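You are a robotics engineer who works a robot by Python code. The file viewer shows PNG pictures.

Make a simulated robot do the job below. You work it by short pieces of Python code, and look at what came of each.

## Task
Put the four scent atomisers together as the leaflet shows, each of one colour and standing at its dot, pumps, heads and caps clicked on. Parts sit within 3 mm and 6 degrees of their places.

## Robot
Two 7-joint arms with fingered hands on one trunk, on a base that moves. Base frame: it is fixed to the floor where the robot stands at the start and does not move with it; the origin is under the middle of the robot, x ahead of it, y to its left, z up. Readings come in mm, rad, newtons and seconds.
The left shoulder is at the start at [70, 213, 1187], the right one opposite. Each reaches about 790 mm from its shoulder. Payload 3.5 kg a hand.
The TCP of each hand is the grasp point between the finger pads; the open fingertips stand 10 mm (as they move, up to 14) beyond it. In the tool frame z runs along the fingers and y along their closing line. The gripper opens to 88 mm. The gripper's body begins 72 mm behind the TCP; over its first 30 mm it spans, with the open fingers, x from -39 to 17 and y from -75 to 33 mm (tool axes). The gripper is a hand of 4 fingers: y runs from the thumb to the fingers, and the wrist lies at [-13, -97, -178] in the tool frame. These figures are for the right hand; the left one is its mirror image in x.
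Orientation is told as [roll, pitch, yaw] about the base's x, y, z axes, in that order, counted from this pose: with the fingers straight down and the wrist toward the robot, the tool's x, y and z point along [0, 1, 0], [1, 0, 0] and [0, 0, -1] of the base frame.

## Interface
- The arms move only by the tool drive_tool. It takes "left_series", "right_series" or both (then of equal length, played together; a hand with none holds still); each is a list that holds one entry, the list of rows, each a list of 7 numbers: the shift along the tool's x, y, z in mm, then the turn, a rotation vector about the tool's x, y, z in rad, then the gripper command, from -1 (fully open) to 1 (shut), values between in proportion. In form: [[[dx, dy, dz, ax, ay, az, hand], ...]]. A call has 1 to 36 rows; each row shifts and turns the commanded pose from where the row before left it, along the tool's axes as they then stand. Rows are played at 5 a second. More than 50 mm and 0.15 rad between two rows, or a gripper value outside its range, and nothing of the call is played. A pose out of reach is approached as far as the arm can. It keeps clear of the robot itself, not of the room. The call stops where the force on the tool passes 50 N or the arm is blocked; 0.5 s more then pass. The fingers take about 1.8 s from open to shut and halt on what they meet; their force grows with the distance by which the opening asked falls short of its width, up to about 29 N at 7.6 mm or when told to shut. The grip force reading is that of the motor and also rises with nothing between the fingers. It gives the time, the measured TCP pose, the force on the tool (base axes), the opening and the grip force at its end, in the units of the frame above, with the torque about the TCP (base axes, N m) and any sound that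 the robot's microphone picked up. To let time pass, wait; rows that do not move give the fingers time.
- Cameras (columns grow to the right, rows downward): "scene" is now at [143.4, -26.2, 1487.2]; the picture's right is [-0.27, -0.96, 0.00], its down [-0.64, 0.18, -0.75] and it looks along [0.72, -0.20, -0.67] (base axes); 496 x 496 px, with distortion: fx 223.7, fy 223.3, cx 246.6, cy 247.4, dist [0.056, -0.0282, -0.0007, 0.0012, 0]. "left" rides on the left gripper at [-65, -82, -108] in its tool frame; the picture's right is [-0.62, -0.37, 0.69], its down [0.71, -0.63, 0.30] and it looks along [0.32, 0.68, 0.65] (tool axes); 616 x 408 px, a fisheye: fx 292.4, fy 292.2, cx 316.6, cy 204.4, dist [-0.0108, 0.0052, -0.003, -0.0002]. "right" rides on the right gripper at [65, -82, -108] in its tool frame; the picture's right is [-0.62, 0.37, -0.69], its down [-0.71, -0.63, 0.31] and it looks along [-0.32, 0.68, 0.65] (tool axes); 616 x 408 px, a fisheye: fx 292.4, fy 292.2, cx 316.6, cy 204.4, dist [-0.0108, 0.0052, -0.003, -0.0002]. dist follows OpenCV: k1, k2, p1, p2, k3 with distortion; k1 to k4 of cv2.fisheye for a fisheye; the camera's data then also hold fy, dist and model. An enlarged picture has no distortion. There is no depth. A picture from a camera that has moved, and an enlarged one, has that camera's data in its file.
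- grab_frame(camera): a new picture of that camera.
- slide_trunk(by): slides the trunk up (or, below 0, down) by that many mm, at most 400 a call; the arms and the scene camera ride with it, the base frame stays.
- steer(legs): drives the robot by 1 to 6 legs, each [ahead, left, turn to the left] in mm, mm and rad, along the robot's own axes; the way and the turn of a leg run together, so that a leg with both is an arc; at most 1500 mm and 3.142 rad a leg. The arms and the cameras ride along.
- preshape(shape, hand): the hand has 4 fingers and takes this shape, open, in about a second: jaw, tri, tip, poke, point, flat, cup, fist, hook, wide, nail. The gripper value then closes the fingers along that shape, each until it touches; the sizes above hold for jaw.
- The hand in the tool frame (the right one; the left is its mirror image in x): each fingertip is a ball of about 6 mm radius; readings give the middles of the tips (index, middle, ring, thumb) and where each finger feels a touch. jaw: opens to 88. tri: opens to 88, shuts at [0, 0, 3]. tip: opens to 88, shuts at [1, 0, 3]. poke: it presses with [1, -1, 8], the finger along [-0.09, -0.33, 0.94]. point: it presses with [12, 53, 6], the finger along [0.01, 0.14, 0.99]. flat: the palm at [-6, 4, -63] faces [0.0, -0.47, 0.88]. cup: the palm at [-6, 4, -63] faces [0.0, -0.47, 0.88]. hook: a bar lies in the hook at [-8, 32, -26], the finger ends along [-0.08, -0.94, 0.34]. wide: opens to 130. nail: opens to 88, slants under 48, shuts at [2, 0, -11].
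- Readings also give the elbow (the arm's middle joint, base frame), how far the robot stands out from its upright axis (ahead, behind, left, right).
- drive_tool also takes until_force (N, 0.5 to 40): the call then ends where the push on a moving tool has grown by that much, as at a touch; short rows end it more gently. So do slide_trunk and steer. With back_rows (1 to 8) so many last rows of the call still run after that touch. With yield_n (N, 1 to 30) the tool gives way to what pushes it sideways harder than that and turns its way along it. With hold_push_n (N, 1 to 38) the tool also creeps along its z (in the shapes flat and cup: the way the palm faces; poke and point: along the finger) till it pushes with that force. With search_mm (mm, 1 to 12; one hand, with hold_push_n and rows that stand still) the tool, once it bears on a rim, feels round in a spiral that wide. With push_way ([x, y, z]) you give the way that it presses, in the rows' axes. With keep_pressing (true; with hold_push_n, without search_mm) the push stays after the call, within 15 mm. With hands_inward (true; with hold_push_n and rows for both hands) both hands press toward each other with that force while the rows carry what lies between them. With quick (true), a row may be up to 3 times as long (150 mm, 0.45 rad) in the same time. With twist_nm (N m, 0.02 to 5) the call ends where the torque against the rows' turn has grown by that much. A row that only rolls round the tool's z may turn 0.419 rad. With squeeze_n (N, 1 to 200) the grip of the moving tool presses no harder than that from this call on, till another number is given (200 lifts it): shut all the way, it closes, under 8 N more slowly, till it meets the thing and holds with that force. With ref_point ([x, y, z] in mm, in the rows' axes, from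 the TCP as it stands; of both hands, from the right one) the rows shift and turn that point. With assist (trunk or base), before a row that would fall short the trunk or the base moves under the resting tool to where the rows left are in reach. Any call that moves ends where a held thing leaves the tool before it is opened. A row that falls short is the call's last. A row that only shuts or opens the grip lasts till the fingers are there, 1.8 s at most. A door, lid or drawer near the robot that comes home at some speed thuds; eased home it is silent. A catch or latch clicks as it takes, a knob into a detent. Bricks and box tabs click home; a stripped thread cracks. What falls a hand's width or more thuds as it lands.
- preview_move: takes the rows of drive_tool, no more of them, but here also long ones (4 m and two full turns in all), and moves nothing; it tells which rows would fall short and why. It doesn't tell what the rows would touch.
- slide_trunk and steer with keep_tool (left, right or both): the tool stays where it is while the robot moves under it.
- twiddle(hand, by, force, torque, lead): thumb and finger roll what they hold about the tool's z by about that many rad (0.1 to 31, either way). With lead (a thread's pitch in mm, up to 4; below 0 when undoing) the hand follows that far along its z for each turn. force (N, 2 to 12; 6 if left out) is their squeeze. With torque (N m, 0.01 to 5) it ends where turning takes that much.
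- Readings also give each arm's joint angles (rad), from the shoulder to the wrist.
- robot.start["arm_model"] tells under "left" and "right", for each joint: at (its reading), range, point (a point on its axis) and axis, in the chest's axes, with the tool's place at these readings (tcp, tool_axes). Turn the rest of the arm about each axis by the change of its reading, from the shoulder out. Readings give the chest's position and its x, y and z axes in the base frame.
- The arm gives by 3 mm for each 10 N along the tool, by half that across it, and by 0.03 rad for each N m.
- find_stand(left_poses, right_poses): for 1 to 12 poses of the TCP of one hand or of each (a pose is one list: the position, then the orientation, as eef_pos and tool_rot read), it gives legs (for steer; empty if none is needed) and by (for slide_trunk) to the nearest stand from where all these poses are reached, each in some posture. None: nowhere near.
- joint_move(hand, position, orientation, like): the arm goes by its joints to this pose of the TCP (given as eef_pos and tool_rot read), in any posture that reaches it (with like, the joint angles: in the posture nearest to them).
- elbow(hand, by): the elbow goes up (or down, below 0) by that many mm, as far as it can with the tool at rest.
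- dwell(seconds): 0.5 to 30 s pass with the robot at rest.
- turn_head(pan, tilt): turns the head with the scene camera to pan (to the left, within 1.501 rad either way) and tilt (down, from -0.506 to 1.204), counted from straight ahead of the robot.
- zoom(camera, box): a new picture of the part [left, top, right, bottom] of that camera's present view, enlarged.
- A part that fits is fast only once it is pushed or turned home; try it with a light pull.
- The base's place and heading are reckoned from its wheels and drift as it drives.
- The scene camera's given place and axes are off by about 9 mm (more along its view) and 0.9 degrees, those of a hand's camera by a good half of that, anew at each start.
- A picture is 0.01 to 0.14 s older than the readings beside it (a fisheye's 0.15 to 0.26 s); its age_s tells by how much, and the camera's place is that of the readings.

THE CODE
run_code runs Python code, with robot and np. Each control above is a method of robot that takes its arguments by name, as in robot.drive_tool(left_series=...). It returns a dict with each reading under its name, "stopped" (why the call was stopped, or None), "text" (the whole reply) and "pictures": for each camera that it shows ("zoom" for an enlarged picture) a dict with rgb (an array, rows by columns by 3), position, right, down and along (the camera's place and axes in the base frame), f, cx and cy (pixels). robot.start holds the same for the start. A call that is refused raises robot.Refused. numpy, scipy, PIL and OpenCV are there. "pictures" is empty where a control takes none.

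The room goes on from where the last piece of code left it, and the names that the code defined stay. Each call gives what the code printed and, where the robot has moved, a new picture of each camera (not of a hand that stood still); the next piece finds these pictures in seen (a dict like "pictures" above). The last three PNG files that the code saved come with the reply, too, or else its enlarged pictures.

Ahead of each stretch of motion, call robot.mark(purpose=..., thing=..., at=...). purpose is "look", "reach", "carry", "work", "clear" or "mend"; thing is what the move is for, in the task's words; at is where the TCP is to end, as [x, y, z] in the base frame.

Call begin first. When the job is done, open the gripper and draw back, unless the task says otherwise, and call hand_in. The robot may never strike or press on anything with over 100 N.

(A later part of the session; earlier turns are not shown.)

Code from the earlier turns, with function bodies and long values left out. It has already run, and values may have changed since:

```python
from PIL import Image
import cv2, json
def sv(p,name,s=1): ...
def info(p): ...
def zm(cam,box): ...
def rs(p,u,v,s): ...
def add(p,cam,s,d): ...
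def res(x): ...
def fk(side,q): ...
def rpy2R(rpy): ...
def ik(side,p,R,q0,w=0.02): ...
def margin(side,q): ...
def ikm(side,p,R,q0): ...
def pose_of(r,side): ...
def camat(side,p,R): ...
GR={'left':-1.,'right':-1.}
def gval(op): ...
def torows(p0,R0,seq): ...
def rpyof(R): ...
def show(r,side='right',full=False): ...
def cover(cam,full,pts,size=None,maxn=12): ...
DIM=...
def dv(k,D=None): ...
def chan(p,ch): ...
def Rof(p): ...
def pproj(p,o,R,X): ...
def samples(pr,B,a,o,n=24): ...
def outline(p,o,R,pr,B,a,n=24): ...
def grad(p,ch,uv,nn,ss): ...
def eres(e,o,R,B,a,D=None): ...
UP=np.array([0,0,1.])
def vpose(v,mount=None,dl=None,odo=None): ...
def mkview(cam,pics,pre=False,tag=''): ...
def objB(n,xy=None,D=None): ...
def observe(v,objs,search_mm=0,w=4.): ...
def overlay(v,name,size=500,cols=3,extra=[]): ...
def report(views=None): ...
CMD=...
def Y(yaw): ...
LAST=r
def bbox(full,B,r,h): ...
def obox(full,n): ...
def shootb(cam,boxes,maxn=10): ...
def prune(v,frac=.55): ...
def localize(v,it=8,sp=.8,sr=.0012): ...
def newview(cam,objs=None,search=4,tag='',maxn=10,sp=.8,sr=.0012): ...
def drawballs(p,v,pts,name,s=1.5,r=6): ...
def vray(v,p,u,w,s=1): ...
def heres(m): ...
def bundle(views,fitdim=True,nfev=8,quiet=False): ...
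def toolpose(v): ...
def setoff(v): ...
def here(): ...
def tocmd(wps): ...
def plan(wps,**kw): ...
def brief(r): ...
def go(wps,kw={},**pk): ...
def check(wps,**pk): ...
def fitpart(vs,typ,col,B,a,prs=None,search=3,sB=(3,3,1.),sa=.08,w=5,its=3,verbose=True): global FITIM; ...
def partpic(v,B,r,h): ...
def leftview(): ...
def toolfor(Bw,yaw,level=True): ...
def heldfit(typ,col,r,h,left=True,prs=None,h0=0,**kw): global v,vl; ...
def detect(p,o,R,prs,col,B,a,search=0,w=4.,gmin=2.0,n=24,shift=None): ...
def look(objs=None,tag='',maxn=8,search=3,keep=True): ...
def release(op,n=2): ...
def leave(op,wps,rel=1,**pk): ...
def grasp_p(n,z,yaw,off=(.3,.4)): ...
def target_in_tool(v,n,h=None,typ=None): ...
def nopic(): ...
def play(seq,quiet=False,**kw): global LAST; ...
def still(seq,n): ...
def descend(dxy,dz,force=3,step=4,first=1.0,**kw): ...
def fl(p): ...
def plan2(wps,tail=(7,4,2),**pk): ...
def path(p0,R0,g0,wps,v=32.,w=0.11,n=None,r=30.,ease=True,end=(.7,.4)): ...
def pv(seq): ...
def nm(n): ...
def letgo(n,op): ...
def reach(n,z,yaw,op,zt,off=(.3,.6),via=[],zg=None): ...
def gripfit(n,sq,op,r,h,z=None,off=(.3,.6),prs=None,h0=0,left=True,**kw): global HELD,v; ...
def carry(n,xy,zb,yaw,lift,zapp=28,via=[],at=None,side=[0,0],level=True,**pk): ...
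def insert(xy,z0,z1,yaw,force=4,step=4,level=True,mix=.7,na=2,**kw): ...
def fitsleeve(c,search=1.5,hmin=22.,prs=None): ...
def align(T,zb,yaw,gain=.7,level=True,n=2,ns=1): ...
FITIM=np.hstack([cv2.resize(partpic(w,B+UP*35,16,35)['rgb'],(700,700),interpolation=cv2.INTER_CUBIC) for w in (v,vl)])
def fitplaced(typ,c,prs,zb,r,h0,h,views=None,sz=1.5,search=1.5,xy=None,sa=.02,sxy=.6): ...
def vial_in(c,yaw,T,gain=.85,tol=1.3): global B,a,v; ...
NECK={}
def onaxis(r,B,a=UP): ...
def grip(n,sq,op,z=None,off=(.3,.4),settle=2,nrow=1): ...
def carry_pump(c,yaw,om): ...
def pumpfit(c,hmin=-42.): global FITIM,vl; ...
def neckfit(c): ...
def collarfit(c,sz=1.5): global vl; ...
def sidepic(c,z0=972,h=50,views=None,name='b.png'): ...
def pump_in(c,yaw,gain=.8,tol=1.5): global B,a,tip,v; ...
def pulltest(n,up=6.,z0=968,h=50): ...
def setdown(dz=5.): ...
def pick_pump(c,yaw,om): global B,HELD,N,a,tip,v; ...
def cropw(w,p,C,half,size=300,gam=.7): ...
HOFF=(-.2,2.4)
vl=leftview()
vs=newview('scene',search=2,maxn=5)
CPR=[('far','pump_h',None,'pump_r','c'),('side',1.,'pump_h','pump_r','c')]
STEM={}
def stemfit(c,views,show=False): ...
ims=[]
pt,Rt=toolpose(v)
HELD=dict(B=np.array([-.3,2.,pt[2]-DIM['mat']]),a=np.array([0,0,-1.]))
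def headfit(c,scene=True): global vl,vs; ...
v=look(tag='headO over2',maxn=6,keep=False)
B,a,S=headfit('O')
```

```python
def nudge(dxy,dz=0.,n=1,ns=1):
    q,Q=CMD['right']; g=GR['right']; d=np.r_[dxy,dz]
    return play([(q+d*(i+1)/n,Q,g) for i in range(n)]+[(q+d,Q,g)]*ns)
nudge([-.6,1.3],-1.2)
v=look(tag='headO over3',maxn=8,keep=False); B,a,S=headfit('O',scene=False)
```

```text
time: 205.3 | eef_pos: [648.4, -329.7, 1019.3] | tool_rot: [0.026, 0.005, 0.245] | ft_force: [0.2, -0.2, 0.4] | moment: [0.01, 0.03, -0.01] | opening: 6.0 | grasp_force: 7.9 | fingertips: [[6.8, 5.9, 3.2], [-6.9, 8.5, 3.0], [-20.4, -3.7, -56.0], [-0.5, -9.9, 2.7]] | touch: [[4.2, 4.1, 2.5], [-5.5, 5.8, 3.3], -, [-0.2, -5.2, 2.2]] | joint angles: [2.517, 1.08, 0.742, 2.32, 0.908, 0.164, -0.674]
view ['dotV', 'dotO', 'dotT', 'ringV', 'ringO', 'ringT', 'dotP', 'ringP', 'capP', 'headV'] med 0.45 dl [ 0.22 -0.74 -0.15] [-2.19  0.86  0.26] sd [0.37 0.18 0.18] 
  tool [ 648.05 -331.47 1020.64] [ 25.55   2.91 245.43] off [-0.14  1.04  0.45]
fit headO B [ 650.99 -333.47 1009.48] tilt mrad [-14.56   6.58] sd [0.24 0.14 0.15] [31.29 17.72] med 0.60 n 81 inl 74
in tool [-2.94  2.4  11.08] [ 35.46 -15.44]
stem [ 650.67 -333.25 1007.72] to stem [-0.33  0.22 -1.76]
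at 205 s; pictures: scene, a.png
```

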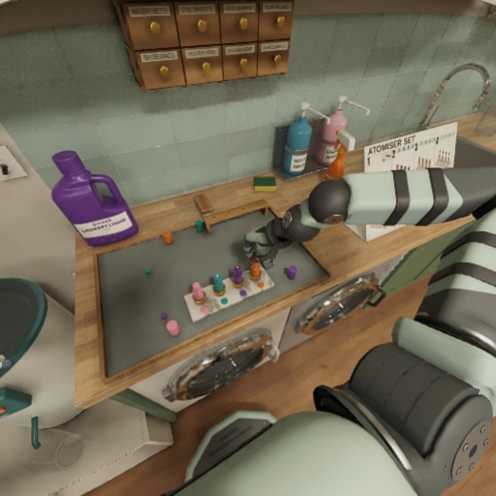

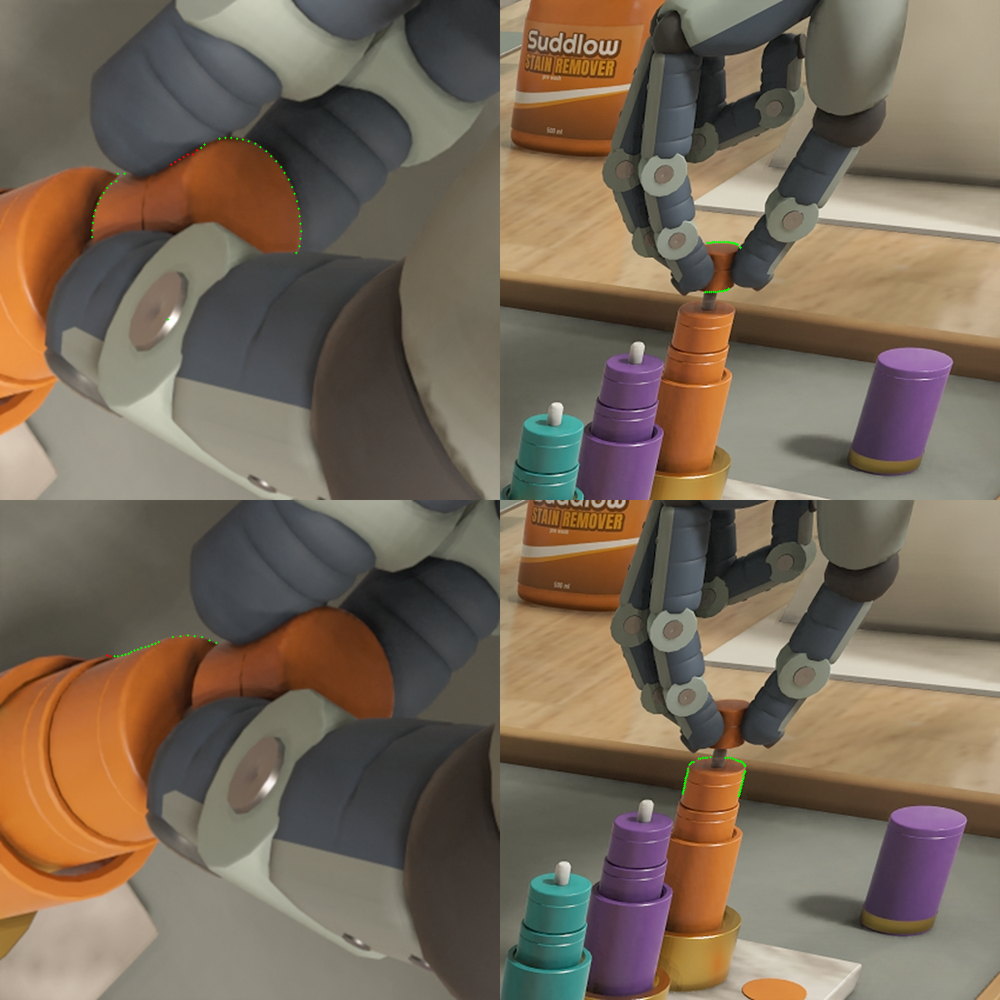

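```python
def head_press(c,e,force=6):
    global v
    robot.mark(purpose='work',thing=nm('head'+c),at=fl(here()[0]-UP*(B[2]-1002)))
    r=descend(np.array(e[:2])*.5,B[2]-1002+4,force=force,step=2,first=1)
    v=look(tag='head on',maxn=7,keep=False); pt,Rt=toolpose(v); b=pt+Rt@HELD['B']; print('head by hand',b); return b
b=head_press('O',S-B)
vl=leftview(); Image.fromarray(np.hstack([cropw(w,partpic(w,np.r_[S[:2],985],10,34),np.r_[S[:2],1003],22,700) for w in (v,vl)])).save('a.png')
```

```text
time: 207.3 | eef_pos: [648.1, -332.2, 1014.4] | tool_rot: [0.028, 0.007, 0.245] | ft_force: [0.0, -0.5, 1.1] | moment: [-0.03, -0.02, 0.01] | opening: 6.1 | grasp_force: 8.2 | fingertips: [[6.8, 5.9, 3.2], [-6.9, 8.5, 3.0], [-20.4, -3.7, -56.0], [-0.5, -9.9, 2.7]] | touch: [[4.3, 4.3, 3.0], [-5.5, 5.6, 2.6], -, [-1.4, -5.9, 2.4]] | joint angles: [2.501, 1.084, 0.731, 2.314, 0.892, 0.18, -0.688] | heard: snap | stopped in row 7 (right hand): the force on the tool changed by as much as was asked; the commanded pose now lies on the row's line, as far along as the tool got
view ['dotV', 'dotO', 'dotT', 'ringV', 'ringO', 'ringT', 'dotP', 'ringP'] med 0.39 dl [ 0.64  0.46 -1.27] [-0.7  -0.1  -0.52] sd [0.47 0.31 0.22] 
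  tool [ 649.49 -331.83 1013.23] [ 24.84   4.7  244.94] off [ 1.47  0.56 -1.17]
head by hand [ 652.42 -333.85 1002.07]
at 207 s; pictures: scene, right, a.png
```

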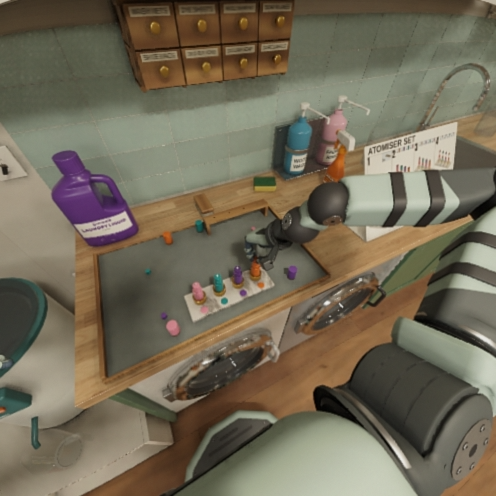

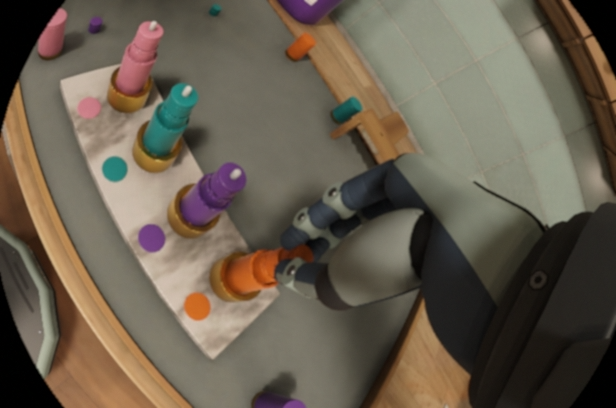

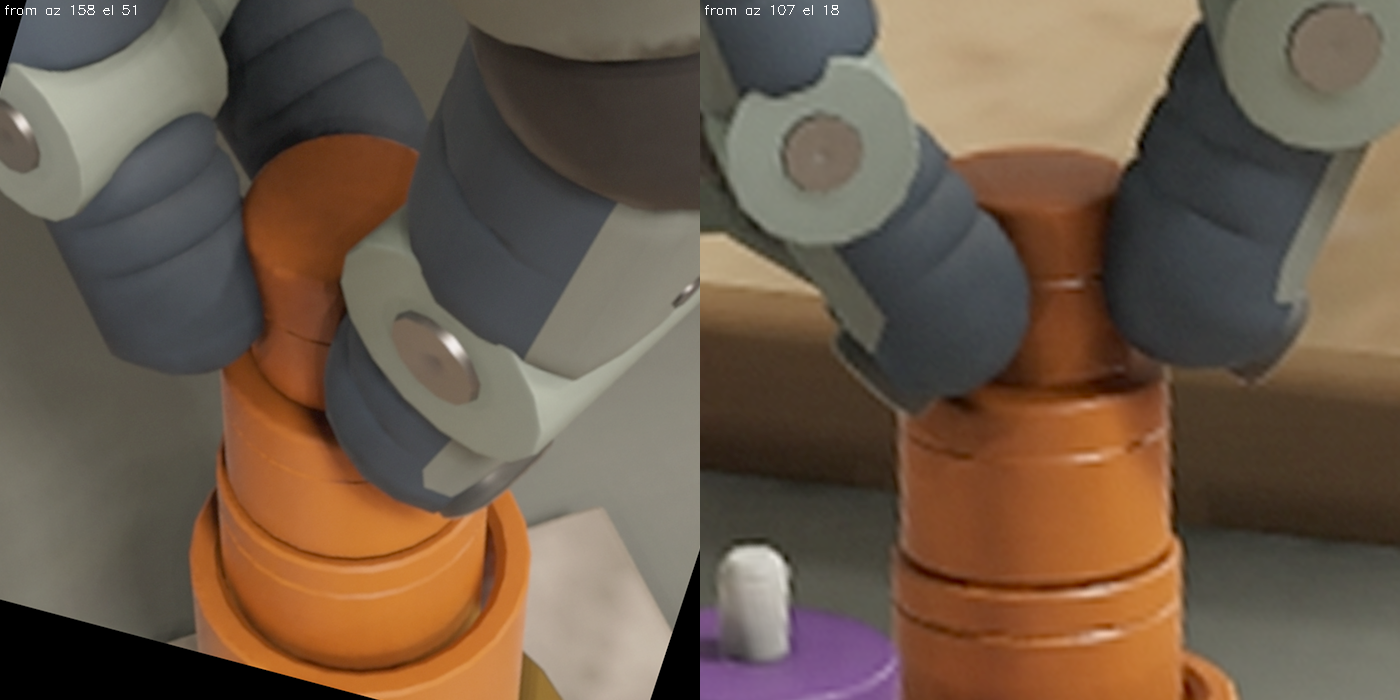

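```python
pulltest('headO',6,z0=972,h=50)
```

```text
time: 208.0 | eef_pos: [647.6, -331.1, 1020.4] | tool_rot: [0.025, 0.005, 0.246] | ft_force: [0.0, -0.3, -0.4] | moment: [-0.01, 0.0, 0.0] | opening: 6.1 | grasp_force: 7.8 | fingertips: [[6.8, 5.9, 3.2], [-6.9, 8.5, 3.0], [-20.4, -3.7, -56.0], [-0.5, -9.9, 2.7]] | touch: [[3.2, 3.7, 2.2], [-5.4, 6.0, 2.7], -, [-0.9, -6.1, 1.8]] | joint angles: [2.519, 1.079, 0.737, 2.314, 0.902, 0.162, -0.677]
at 208 s; pictures: scene, right, a.png
```

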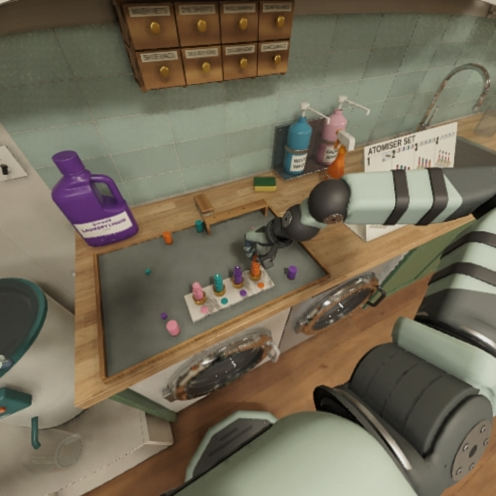

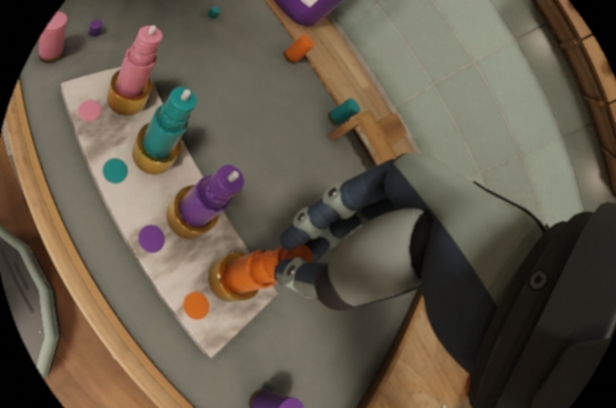

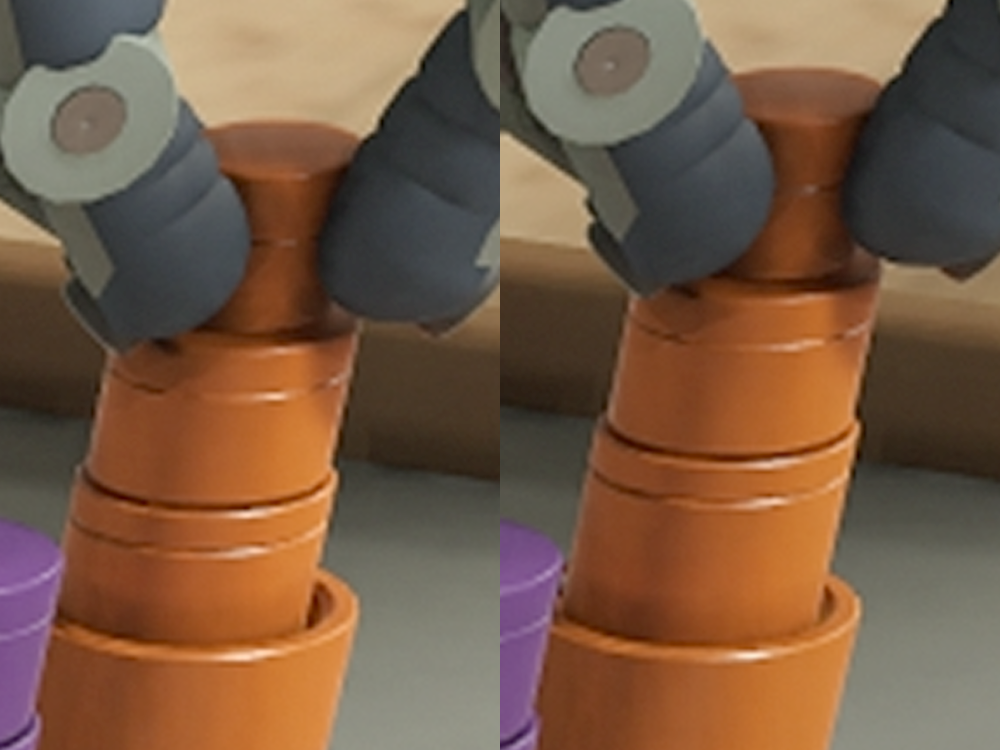

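```python
setdown(5.5); letgo('headO',24)
OM=np.array([1.,2.,-1.]); HOFF=(-.8,2.2)
reach('headP',939,-.8,26,1045,off=HOFF,zg=1020)
v=look(tag='headP hover'); print('in tool',target_in_tool(v,'headP')); nopic()
```

```text
time: 208.8 | eef_pos: [647.5, -330.1, 1014.5] | tool_rot: [0.027, 0.007, 0.247] | ft_force: [-0.1, -0.5, 0.8] | moment: [0.03, 0.0, -0.01] | opening: 6.1 | grasp_force: 8.0 | fingertips: [[6.8, 5.9, 3.2], [-6.9, 8.5, 3.0], [-20.4, -3.7, -56.0], [-0.5, -9.9, 2.7]] | touch: [[4.6, 3.2, 3.5], [-5.8, 5.1, 2.8], -, [-1.4, -6.1, 2.3]] | joint angles: [2.506, 1.08, 0.73, 2.32, 0.894, 0.18, -0.679]
time: 214.3 | eef_pos: [826.6, -423.9, 940.4] | tool_rot: [0.0, 0.002, -0.794] | ft_force: [0.2, 0.1, 0.7] | moment: [0.01, 0.0, 0.01] | opening: 25.3 | grasp_force: 0.0 | fingertips: [[7.9, 18.9, 2.8], [-6.7, 19.2, 3.4], [-20.5, -5.9, -46.3], [-1.8, -19.1, 3.0]] | joint angles: [1.983, 0.456, 0.696, 1.326, 1.03, 0.129, 0.077]
view ['headP'] med 0.45 dl [1.23 0.63 0.59] [ 0.17 -0.49  0.54] sd [0.46 0.55 0.54] 
  tool [ 829.26 -423.26  939.96] [   1.59    1.06 -793.58] off [ 1.23  3.16 -0.04]
in tool [-1.79  2.86 -0.01]
at 214 s; pictures: scene, right, a.png
```

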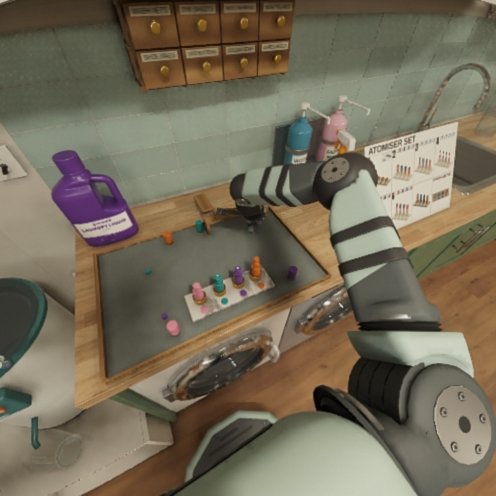

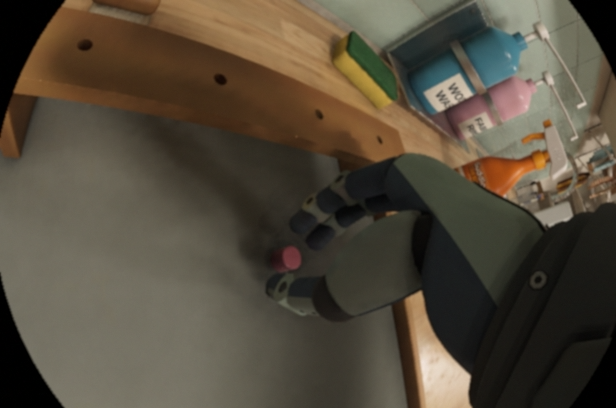

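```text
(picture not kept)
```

```python
def pick_head(c,yaw,om,lift=100,via=[]):
    global v,B,a,S,HELD
    grip('head'+c,8,21,z=932.4,off=HOFF,nrow=3,settle=3)
    assert 3<LAST['right_opening']<11 and LAST['right_grasp_force']>4
    HELD=dict(B=np.array([-1.,2.3,11.5]),a=np.array([0,0,-1.]))
    OM[:]=om
    carry('head'+c,STEM[c][:2],STEM[c][2]+4.5,yaw,lift,zapp=20,at=10,via=via)
    v=look(tag='head over',maxn=8); B,a=heldfit('head',c,7,13,sB=(2,2,1.5)); B,a,S=headfit(c,scene=False)
pick_head('P',.25,[0,1.8,-1.],lift=92)
```

```text
time: 216.4 | eef_pos: [827.5, -425.3, 932.1] | tool_rot: [-0.001, 0.002, -0.792] | ft_force: [0.5, 0.4, -0.1] | mean force: [0.28, -0.25, 0.37] | moment: [0.02, 0.03, 0.03] | opening: 4.5 | grasp_force: 6.0 | fingertips: [[6.7, 6.0, 3.3], [-8.0, 9.0, 3.0], [-20.8, -5.7, -49.3], [0.3, -6.7, 1.9]] | touch: [[4.3, 3.4, 2.8], [-5.4, 6.0, 3.3], -, [0.3, -4.4, 2.4]] | joint angles: [1.965, 0.456, 0.691, 1.318, 1.012, 0.136, 0.077]
time: 220.6 | eef_pos: [650.3, -164.8, 1024.8] | tool_rot: [-0.001, -0.001, 0.246] | ft_force: [0.5, -0.1, 0.9] | moment: [0.01, -0.03, 0.02] | opening: 3.3 | grasp_force: 7.0 | fingertips: [[7.1, 4.3, 2.8], [-8.0, 9.0, 3.0], [-20.9, -3.4, -55.3], [-1.2, -7.3, 1.8]] | touch: [[4.0, 3.2, 3.4], [-5.9, 6.1, 2.0], -, [-1.1, -6.3, 2.4]] | joint angles: [2.33, 0.422, 1.035, 2.26, 0.967, 0.236, -0.042]
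view ['dotP', 'capP', 'ringP', 'dotT', 'headV', 'ringT', 'dotV', 'ringV', 'headT', 'capO'] med 0.38 dl [ 0.25  0.64 -0.33] [ 0.92 -1.32 -1.15] sd [0.08 0.17 0.1 ] 
  tool [ 650.38 -165.67 1024.25] [  0.59  -3.07 245.3 ] off [-0.93  2.75 -0.41]
fit headP B [ 653.03 -168.25 1012.75] tilt mrad [-16.69  -5.49] sd [0.26 0.16 0.17] [32.38 23.37] med 0.71 n 71 inl 65
in tool [-3.16  1.91 11.5 ] [ -0.68 -14.45]
fit headP B [ 653.02 -168.28 1012.77] tilt mrad [-15.69   0.22] sd [0.25 0.16 0.16] [30.25 22.5 ] med 0.46 n 72 inl 65
in tool [-3.18  1.89 11.48] [  4.62 -12.09]
stem [ 653.62 -166.76 1007.73] to stem [ 0.6   1.52 -5.04]
at 221 s; pictures: scene, right, a.png
```

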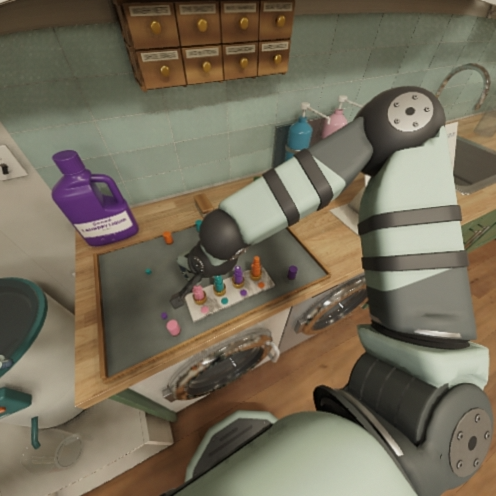

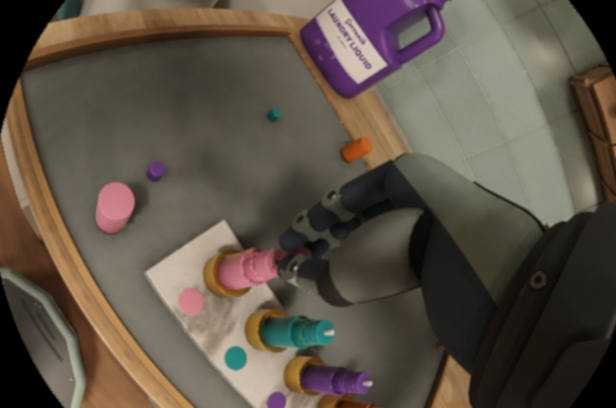

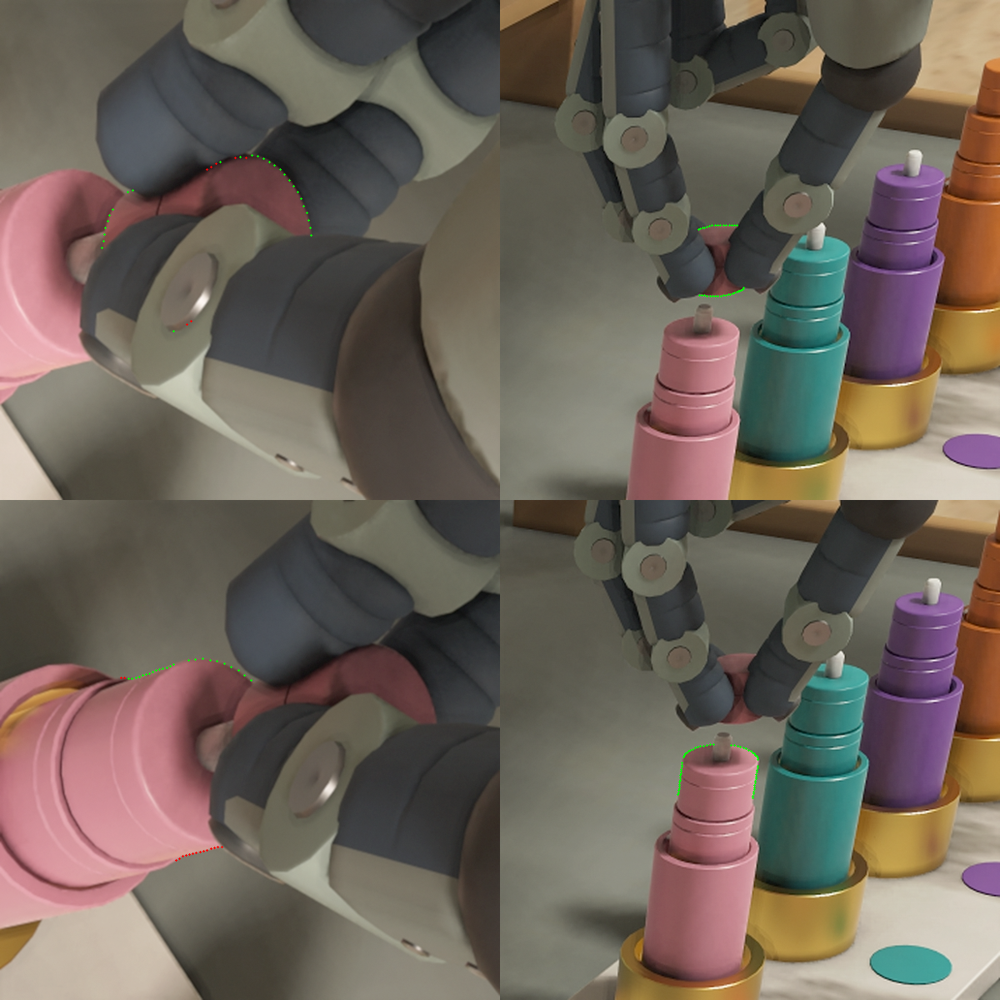

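```python
def head_on(c,tol=.8):
    global v,B,a,S
    for k in range(4):
        e=S-B
        if np.hypot(*e[:2])<tol and (k>0 or -e[2]<3.5): break
        nudge(e[:2]*.8,min(0,e[2]+1.8),n=2 if np.linalg.norm(e)>3 else 1)
        v=look(tag='head over2',maxn=8,keep=False); B,a,S=headfit(c,scene=False)
    else: return False
    b=head_press(c,e); return b
b=head_on('P')
if b is not False and 'snap' in LAST['text']: pulltest('headP',6,z0=972,h=50)
```

```text
time: 221.3 | eef_pos: [651.5, -163.1, 1019.9] | tool_rot: [-0.001, 0.001, 0.246] | ft_force: [-0.2, -0.4, 0.4] | moment: [-0.01, -0.02, 0.01] | opening: 3.1 | grasp_force: 8.2 | fingertips: [[7.1, 4.3, 2.8], [-7.2, 9.2, 3.0], [-20.9, -3.4, -55.3], [-1.2, -7.3, 1.8]] | touch: [[4.8, 2.3, 2.2], [-5.3, 6.6, 2.7], -, [-1.4, -6.2, 1.7]] | joint angles: [2.318, 0.415, 1.031, 2.251, 0.962, 0.244, -0.044]
view ['dotP', 'capP', 'ringP', 'dotT', 'headV', 'ringT', 'ringV', 'headT', 'capO', 'dotV'] med 0.44 dl [-0.58 -1.26  0.61] [ 0.62 -1.59 -1.55] sd [0.08 0.17 0.1 ] 
  tool [ 651.07 -164.59 1021.43] [  0.85  -1.42 245.23] off [-0.72  2.62  0.01]
fit headP B [ 653.62 -167.21 1009.89] tilt mrad [-25.55   4.97] sd [0.24 0.14 0.16] [28.87 21.88] med 0.60 n 72 inl 67
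in tool [-3.17  1.82 11.54] [ 11.87 -22.16]
stem [ 653.6  -166.74 1007.75] to stem [-0.02  0.47 -2.14]
time: 223.4 | eef_pos: [650.7, -165.5, 1013.6] | tool_rot: [-0.001, -0.001, 0.246] | ft_force: [-0.1, -0.5, 0.6] | moment: [-0.02, 0.0, 0.04] | opening: 4.7 | grasp_force: 7.8 | fingertips: [[7.1, 4.3, 2.8], [-7.2, 9.2, 3.0], [-20.9, -3.4, -55.3], [-0.1, -6.7, 2.0]] | touch: [[4.2, 2.2, 3.0], [-5.4, 5.7, 2.7], -, [-1.0, -6.3, 2.2]] | joint angles: [2.306, 0.41, 1.019, 2.258, 0.955, 0.267, -0.04] | heard: snap | stopped in row 7 (right hand): the force on the tool changed by as much as was asked; the commanded pose now lies on the row's line, as far along as the tool got
view ['dotP', 'capP', 'ringP', 'dotT', 'headV', 'ringT', 'ringV', 'headT'] med 0.41 dl [ 0.67  0.1  -0.17] [-1.87 -0.09  2.47] sd [0.12 0.2  0.12] 
  tool [ 651.19 -164.59 1013.48] [ -0.7   -1.86 245.22] off [-0.59  2.38 -0.12]
head by hand [ 653.75 -167.23 1001.94]
time: 224.2 | eef_pos: [650.8, -163.9, 1019.6] | tool_rot: [-0.001, -0.001, 0.246] | ft_force: [0.3, 0.4, -0.4] | moment: [0.0, -0.01, -0.03] | opening: 4.7 | grasp_force: 7.8 | fingertips: [[7.1, 4.3, 2.8], [-7.2, 9.2, 3.0], [-20.9, -3.4, -55.3], [-0.1, -6.7, 2.0]] | touch: [[3.8, 2.9, 3.4], [-5.6, 5.5, 1.9], -, [-1.1, -6.3, 2.0]] | joint angles: [2.32, 0.412, 1.025, 2.257, 0.958, 0.25, -0.04]
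at 224 s; pictures: scene, right, a.png
```

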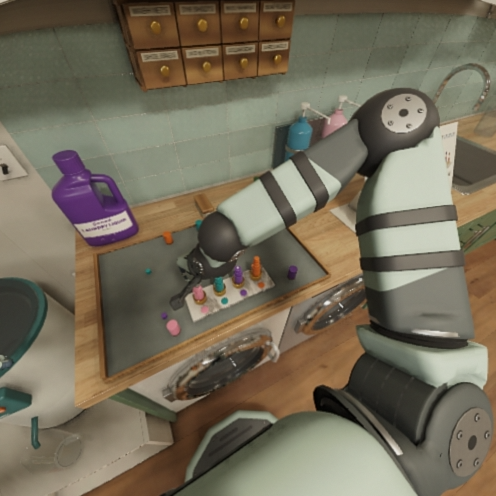

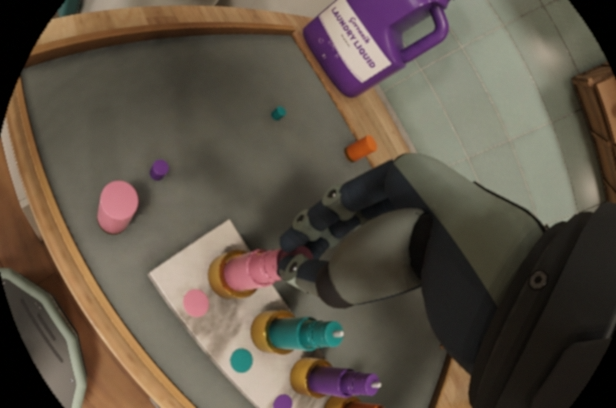

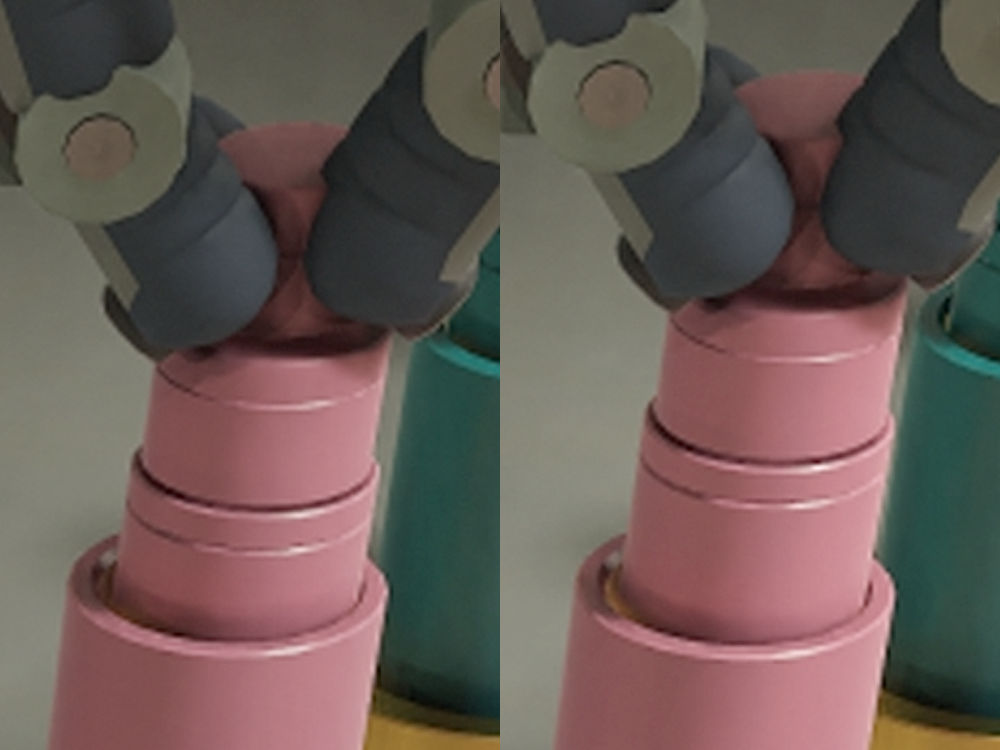

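```python
setdown(5.5); letgo('headP',24)
OM=np.array([-.6,1.2,-.5]); HOFF=(-1.2,2.2)
reach('headV',939,1.05,26,1042,off=HOFF,zg=1035)
v=look(tag='headV hover'); print('in tool',target_in_tool(v,'headV')); nopic()
```

```text
time: 225.1 | eef_pos: [651.7, -164.0, 1014.8] | tool_rot: [-0.001, -0.001, 0.246] | ft_force: [-0.9, -0.3, 0.7] | moment: [-0.01, -0.01, 0.0] | opening: 4.4 | grasp_force: 7.8 | fingertips: [[7.1, 4.3, 2.8], [-7.2, 9.2, 3.0], [-20.9, -3.4, -55.3], [-0.1, -6.7, 2.0]] | touch: [[3.4, 2.8, 3.3], [-4.7, 5.4, 2.4], -, [-0.7, -6.7, 1.6]] | joint angles: [2.307, 0.412, 1.016, 2.258, 0.951, 0.267, -0.044]
time: 230.4 | eef_pos: [650.8, -70.0, 939.7] | tool_rot: [0.005, -0.001, 1.046] | ft_force: [0.1, 0.0, 0.9] | moment: [-0.01, -0.02, 0.0] | opening: 26.2 | grasp_force: 0.1 | fingertips: [[7.7, 19.4, 2.3], [-8.1, 19.3, 3.0], [-20.4, -6.3, -47.5], [-0.6, -19.1, 2.4]] | joint angles: [1.976, 0.354, 0.991, 1.974, 0.475, 0.141, -1.042]
view ['capP', 'headV'] med 0.36 dl [ 0.8  -3.22 -0.75] [-0.7  -2.19 -0.74] sd [0.16 0.2  0.19] 
  tool [651.11 -70.97 938.01] [   2.93   -1.17 1042.96] off [-1.86  0.94 -1.49]
in tool [-2.14  3.07 -0.  ]
at 230 s; pictures: scene, right, a.png
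```

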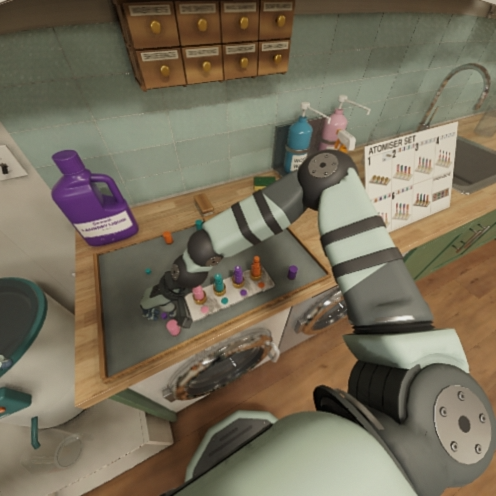

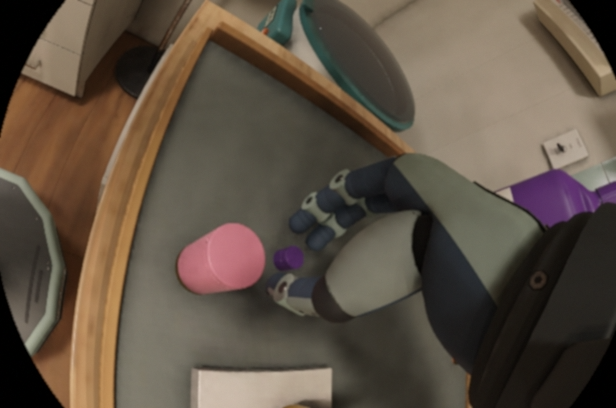

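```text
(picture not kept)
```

```python
def pick_head(c,yaw,om,lift=100,via=[]):
    global v,B,a,S,HELD
    grip('head'+c,8,21,z=932.4,off=HOFF,nrow=3,settle=3)
    assert 2<LAST['right_opening']<11 and LAST['right_grasp_force']>4
    HELD=dict(B=np.array([-2.4,2.1,11.4]),a=np.array([0,0,-1.]))
    OM[:]=om
    carry('head'+c,STEM[c][:2],STEM[c][2]+4.5,yaw,lift,zapp=20,at=10,via=via)
    v=look(tag='head over',maxn=8); B,a=heldfit('head',c,7,13,sB=(2,2,1.5)); B,a,S=headfit(c,scene=False)
pick_head('V',.2,[-.2,1.8,-.5],lift=112)
```

```text
time: 233.2 | eef_pos: [651.8, -70.6, 933.1] | tool_rot: [0.005, -0.001, 1.046] | ft_force: [-0.4, -0.6, 0.6] | mean force: [-0.1, -0.44, 0.56] | moment: [0.03, 0.04, 0.0] | opening: 4.1 | grasp_force: 8.1 | fingertips: [[8.3, 7.2, 2.7], [-7.8, 8.5, 3.1], [-20.6, -5.3, -53.2], [1.4, -8.1, 1.5]] | touch: [[4.6, 6.2, 2.6], [-4.9, 6.0, 5.2], -, [0.1, -3.8, 3.0]] | joint angles: [1.963, 0.353, 0.984, 1.965, 0.464, 0.147, -1.054]
time: 237.2 | eef_pos: [648.9, -275.3, 1023.3] | tool_rot: [-0.001, -0.002, 0.205] | ft_force: [0.0, 0.3, -0.1] | moment: [-0.01, 0.0, -0.01] | opening: 3.1 | grasp_force: 8.6 | fingertips: [[6.6, 6.2, 4.3], [-7.8, 8.5, 3.1], [-21.7, -3.4, -54.9], [0.3, -7.8, 1.6]] | touch: [[4.8, 5.6, 3.5], [-5.1, 6.1, 4.3], -, [0.2, -3.9, 3.4]] | joint angles: [2.429, 0.829, 0.871, 2.354, 0.948, 0.234, -0.358]
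view ['dotT', 'dotV', 'dotP', 'ringT', 'ringV', 'ringP', 'dotO', 'ringO', 'capP', 'headT'] med 0.42 dl [-0.65 -0.13  0.64] [-5.93  3.76 -0.16] sd [0.16 0.19 0.1 ] 
  tool [ 649.46 -276.27 1023.96] [ -5.97   2.53 204.12] off [0.02 2.46 0.01]
fit headV B [ 652.8  -277.05 1011.77] tilt mrad [36.66  2.5 ] sd [0.25 0.13 0.15] [41.94 24.04] med 0.33 n 67 inl 62
in tool [-1.37  3.15 12.19] [-10.95  33.87]
fit headV B [ 652.68 -277.02 1011.85] tilt mrad [51.89 -0.4 ] sd [0.22 0.12 0.14] [34.59 22.31] med 0.33 n 67 inl 63
in tool [-1.32  3.03 12.11] [-16.88  48.2 ]
stem [ 651.69 -278.62 1007.69] to stem [-0.99 -1.6  -4.17]
at 237 s; pictures: scene, right, a.png
```

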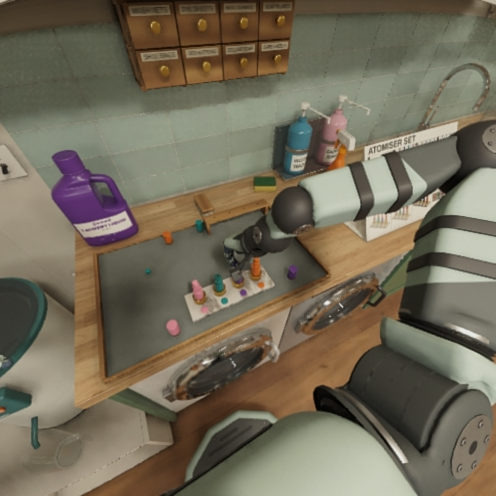

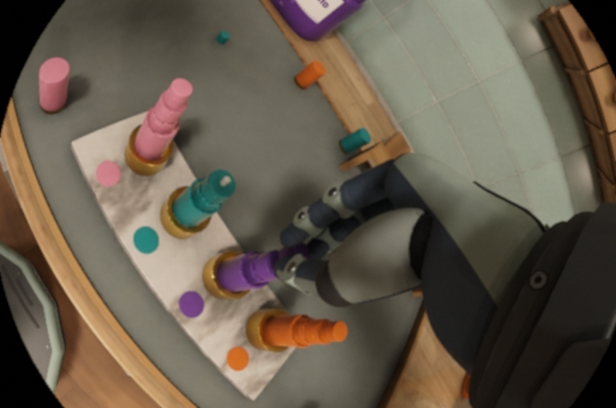

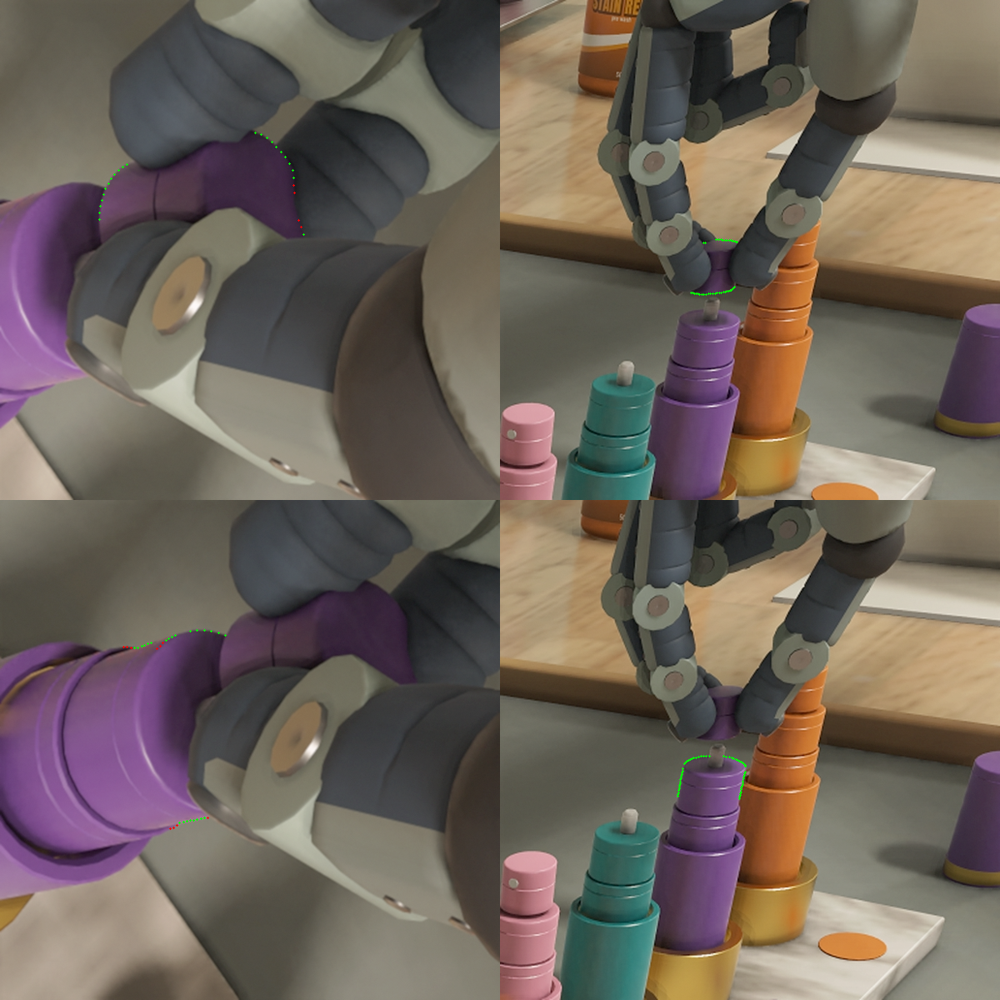

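```python
b=head_on('V')
if b is not False and 'snap' in LAST['text']: pulltest('headV',6,z0=972,h=50)
```

```text
time: 238.0 | eef_pos: [647.9, -276.5, 1022.3] | tool_rot: [0.001, -0.002, 0.205] | ft_force: [-0.8, 0.5, 0.0] | moment: [0.0, 0.04, -0.01] | opening: 3.1 | grasp_force: 7.2 | fingertips: [[6.6, 6.2, 4.3], [-7.8, 8.5, 3.1], [-21.7, -3.4, -54.9], [0.3, -7.8, 1.6]] | touch: [[3.8, 5.5, 3.6], [-5.0, 6.5, 5.1], -, [0.1, -3.8, 3.1]] | joint angles: [2.424, 0.833, 0.866, 2.356, 0.944, 0.244, -0.363]
view ['dotT', 'dotV', 'dotP', 'ringT', 'ringV', 'ringP', 'dotO', 'ringO', 'capP', 'headT'] med 0.41 dl [ 0.19 -1.24 -0.12] [0.37 0.17 0.  ] sd [0.15 0.18 0.1 ] 
  tool [ 649.22 -276.29 1021.09] [ -0.32  -1.55 204.03] off [ 0.57  3.72 -0.5 ]
fit headV B [ 652.69 -277.06 1008.69] tilt mrad [50.25 -2.36] sd [0.23 0.12 0.15] [35.35 22.77] med 0.46 n 69 inl 64
in tool [-1.45  3.22 12.4 ] [-12.81  50.28]
stem [ 651.76 -278.61 1007.72] to stem [-0.93 -1.55 -0.97]
time: 238.4 | eef_pos: [646.3, -278.9, 1020.7] | tool_rot: [0.001, -0.002, 0.205] | ft_force: [-0.3, 0.4, 0.2] | moment: [0.05, -0.03, -0.02] | opening: 3.1 | grasp_force: 8.2 | fingertips: [[6.6, 6.2, 4.3], [-7.8, 8.5, 3.1], [-21.7, -3.4, -54.9], [0.3, -7.8, 1.6]] | touch: [[4.3, 6.8, 4.3], [-5.5, 6.2, 4.8], -, [0.0, -3.9, 3.2]] | joint angles: [2.426, 0.841, 0.862, 2.361, 0.946, 0.244, -0.365]
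view ['dotT', 'dotV', 'dotP', 'ringT', 'ringV', 'ringP', 'dotO', 'ringO', 'capP', 'headT'] med 0.40 dl [1.11 0.85 0.2 ] [-0.82  0.18  0.06] sd [0.16 0.18 0.1 ] 
  tool [ 648.57 -276.78 1021.02] [ -0.08  -1.96 203.89] off [ 0.66  4.47 -0.57]
fit headV B [ 652.2  -277.7  1008.55] tilt mrad [43.19  8.7 ] sd [0.24 0.16 0.16] [38.26 24.91] med 0.52 n 65 inl 59
in tool [-1.63  3.34 12.47] [-0.31 46.01]
stem [ 651.44 -278.25 1007.57] to stem [-0.76 -0.55 -0.98]
time: 238.9 | eef_pos: [646.3, -278.9, 1020.7] | tool_rot: [-0.001, -0.002, 0.205] | ft_force: [0.0, 0.1, 0.1] | moment: [-0.03, -0.03, 0.03] | opening: 3.1 | grasp_force: 8.5 | fingertips: [[6.6, 6.2, 4.3], [-7.8, 8.5, 3.1], [-21.7, -3.4, -54.9], [0.3, -7.8, 1.6]] | touch: [[3.8, 6.4, 3.9], [-4.8, 6.8, 5.8], -, [-0.6, -4.2, 2.8]] | joint angles: [2.426, 0.84, 0.862, 2.361, 0.946, 0.244, -0.367]
view ['dotT', 'dotV', 'dotP', 'ringT', 'ringV', 'ringP', 'dotO', 'ringO', 'capP', 'headT'] med 0.40 dl [ 0.02 -0.78 -0.05] [-0.32 -0.13 -0.51] sd [0.15 0.18 0.1 ] 
  tool [ 647.5  -278.21 1020.8 ] [ -0.08  -2.2  203.68] off [ 0.2   3.48 -0.79]
fit headV B [ 650.77 -279.06 1008.66] tilt mrad [65.61  5.4 ] sd [0.22 0.19 0.14] [37.12 24.93] med 0.44 n 64 inl 59
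in tool [-1.49  3.01 12.15] [-8.06 67.54]
stem [ 650.69 -278.71 1007.71] to stem [-0.08  0.34 -0.95]
time: 240.8 | eef_pos: [647.5, -278.5, 1016.1] | tool_rot: [-0.004, -0.006, 0.206] | ft_force: [0.2, 0.4, 1.9] | moment: [0.0, -0.01, -0.01] | opening: 2.8 | grasp_force: 8.2 | fingertips: [[6.6, 6.2, 4.3], [-9.1, 8.1, 4.1], [-21.7, -3.4, -54.9], [-0.9, -9.0, 1.5]] | touch: [[4.3, 5.2, 3.7], [-5.4, 6.3, 5.7], -, [-0.9, -4.2, 2.8]] | joint angles: [2.395, 0.855, 0.878, 2.367, 0.955, 0.272, -0.377] | stopped in row 6 (right hand): the force on the tool changed by as much as was asked; the commanded pose now lies on the row's line, as far along as the tool got
view ['dotT', 'dotV', 'dotP', 'ringT', 'ringV', 'dotO', 'ringP', 'ringO'] med 0.40 dl [ 0.57  0.61 -0.65] [-0.21 -0.49 -0.55] sd [0.47 0.31 0.2 ] 
  tool [ 647.77 -278.69 1015.75] [ -2.12  -8.49 203.84] off [ 0.5   2.83 -0.35]
head by hand [ 651.12 -279.54 1003.63]
at 241 s; pictures: scene, right, a.png
```

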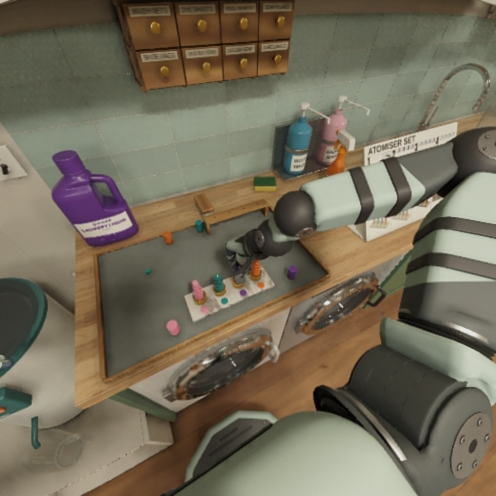

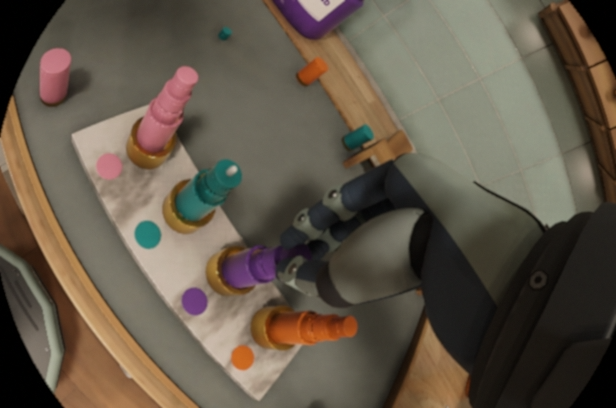

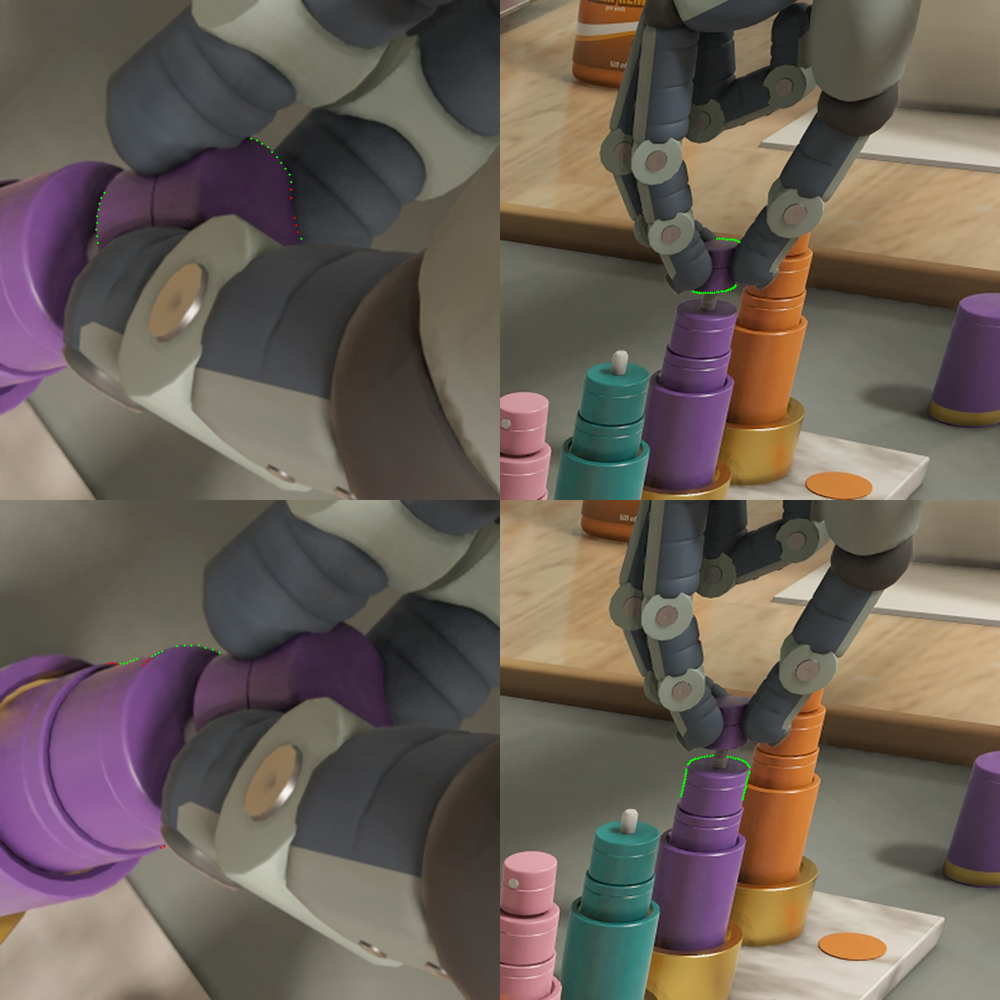

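```python
B,a,S=headfit('V',scene=True)
Image.fromarray(np.hstack([cropw(w,partpic(w,np.r_[S[:2],985],10,34),np.r_[S[:2],1003],20,600) for w in (v,vl,vs)])).save('b.png')
```

```text
fit headV B [ 650.97 -280.04 1004.3 ] tilt mrad [ 53.54 -14.43] sd [0.23 0.17 0.16] [37.53 25.2 ] med 0.49 n 85 inl 80
in tool [-1.95  2.77 11.48] [-27.09  57.99]
stem [ 650.83 -279.6  1007.53] to stem [-0.14  0.45  3.23]
at 241 s; pictures: a.png, b.png
```

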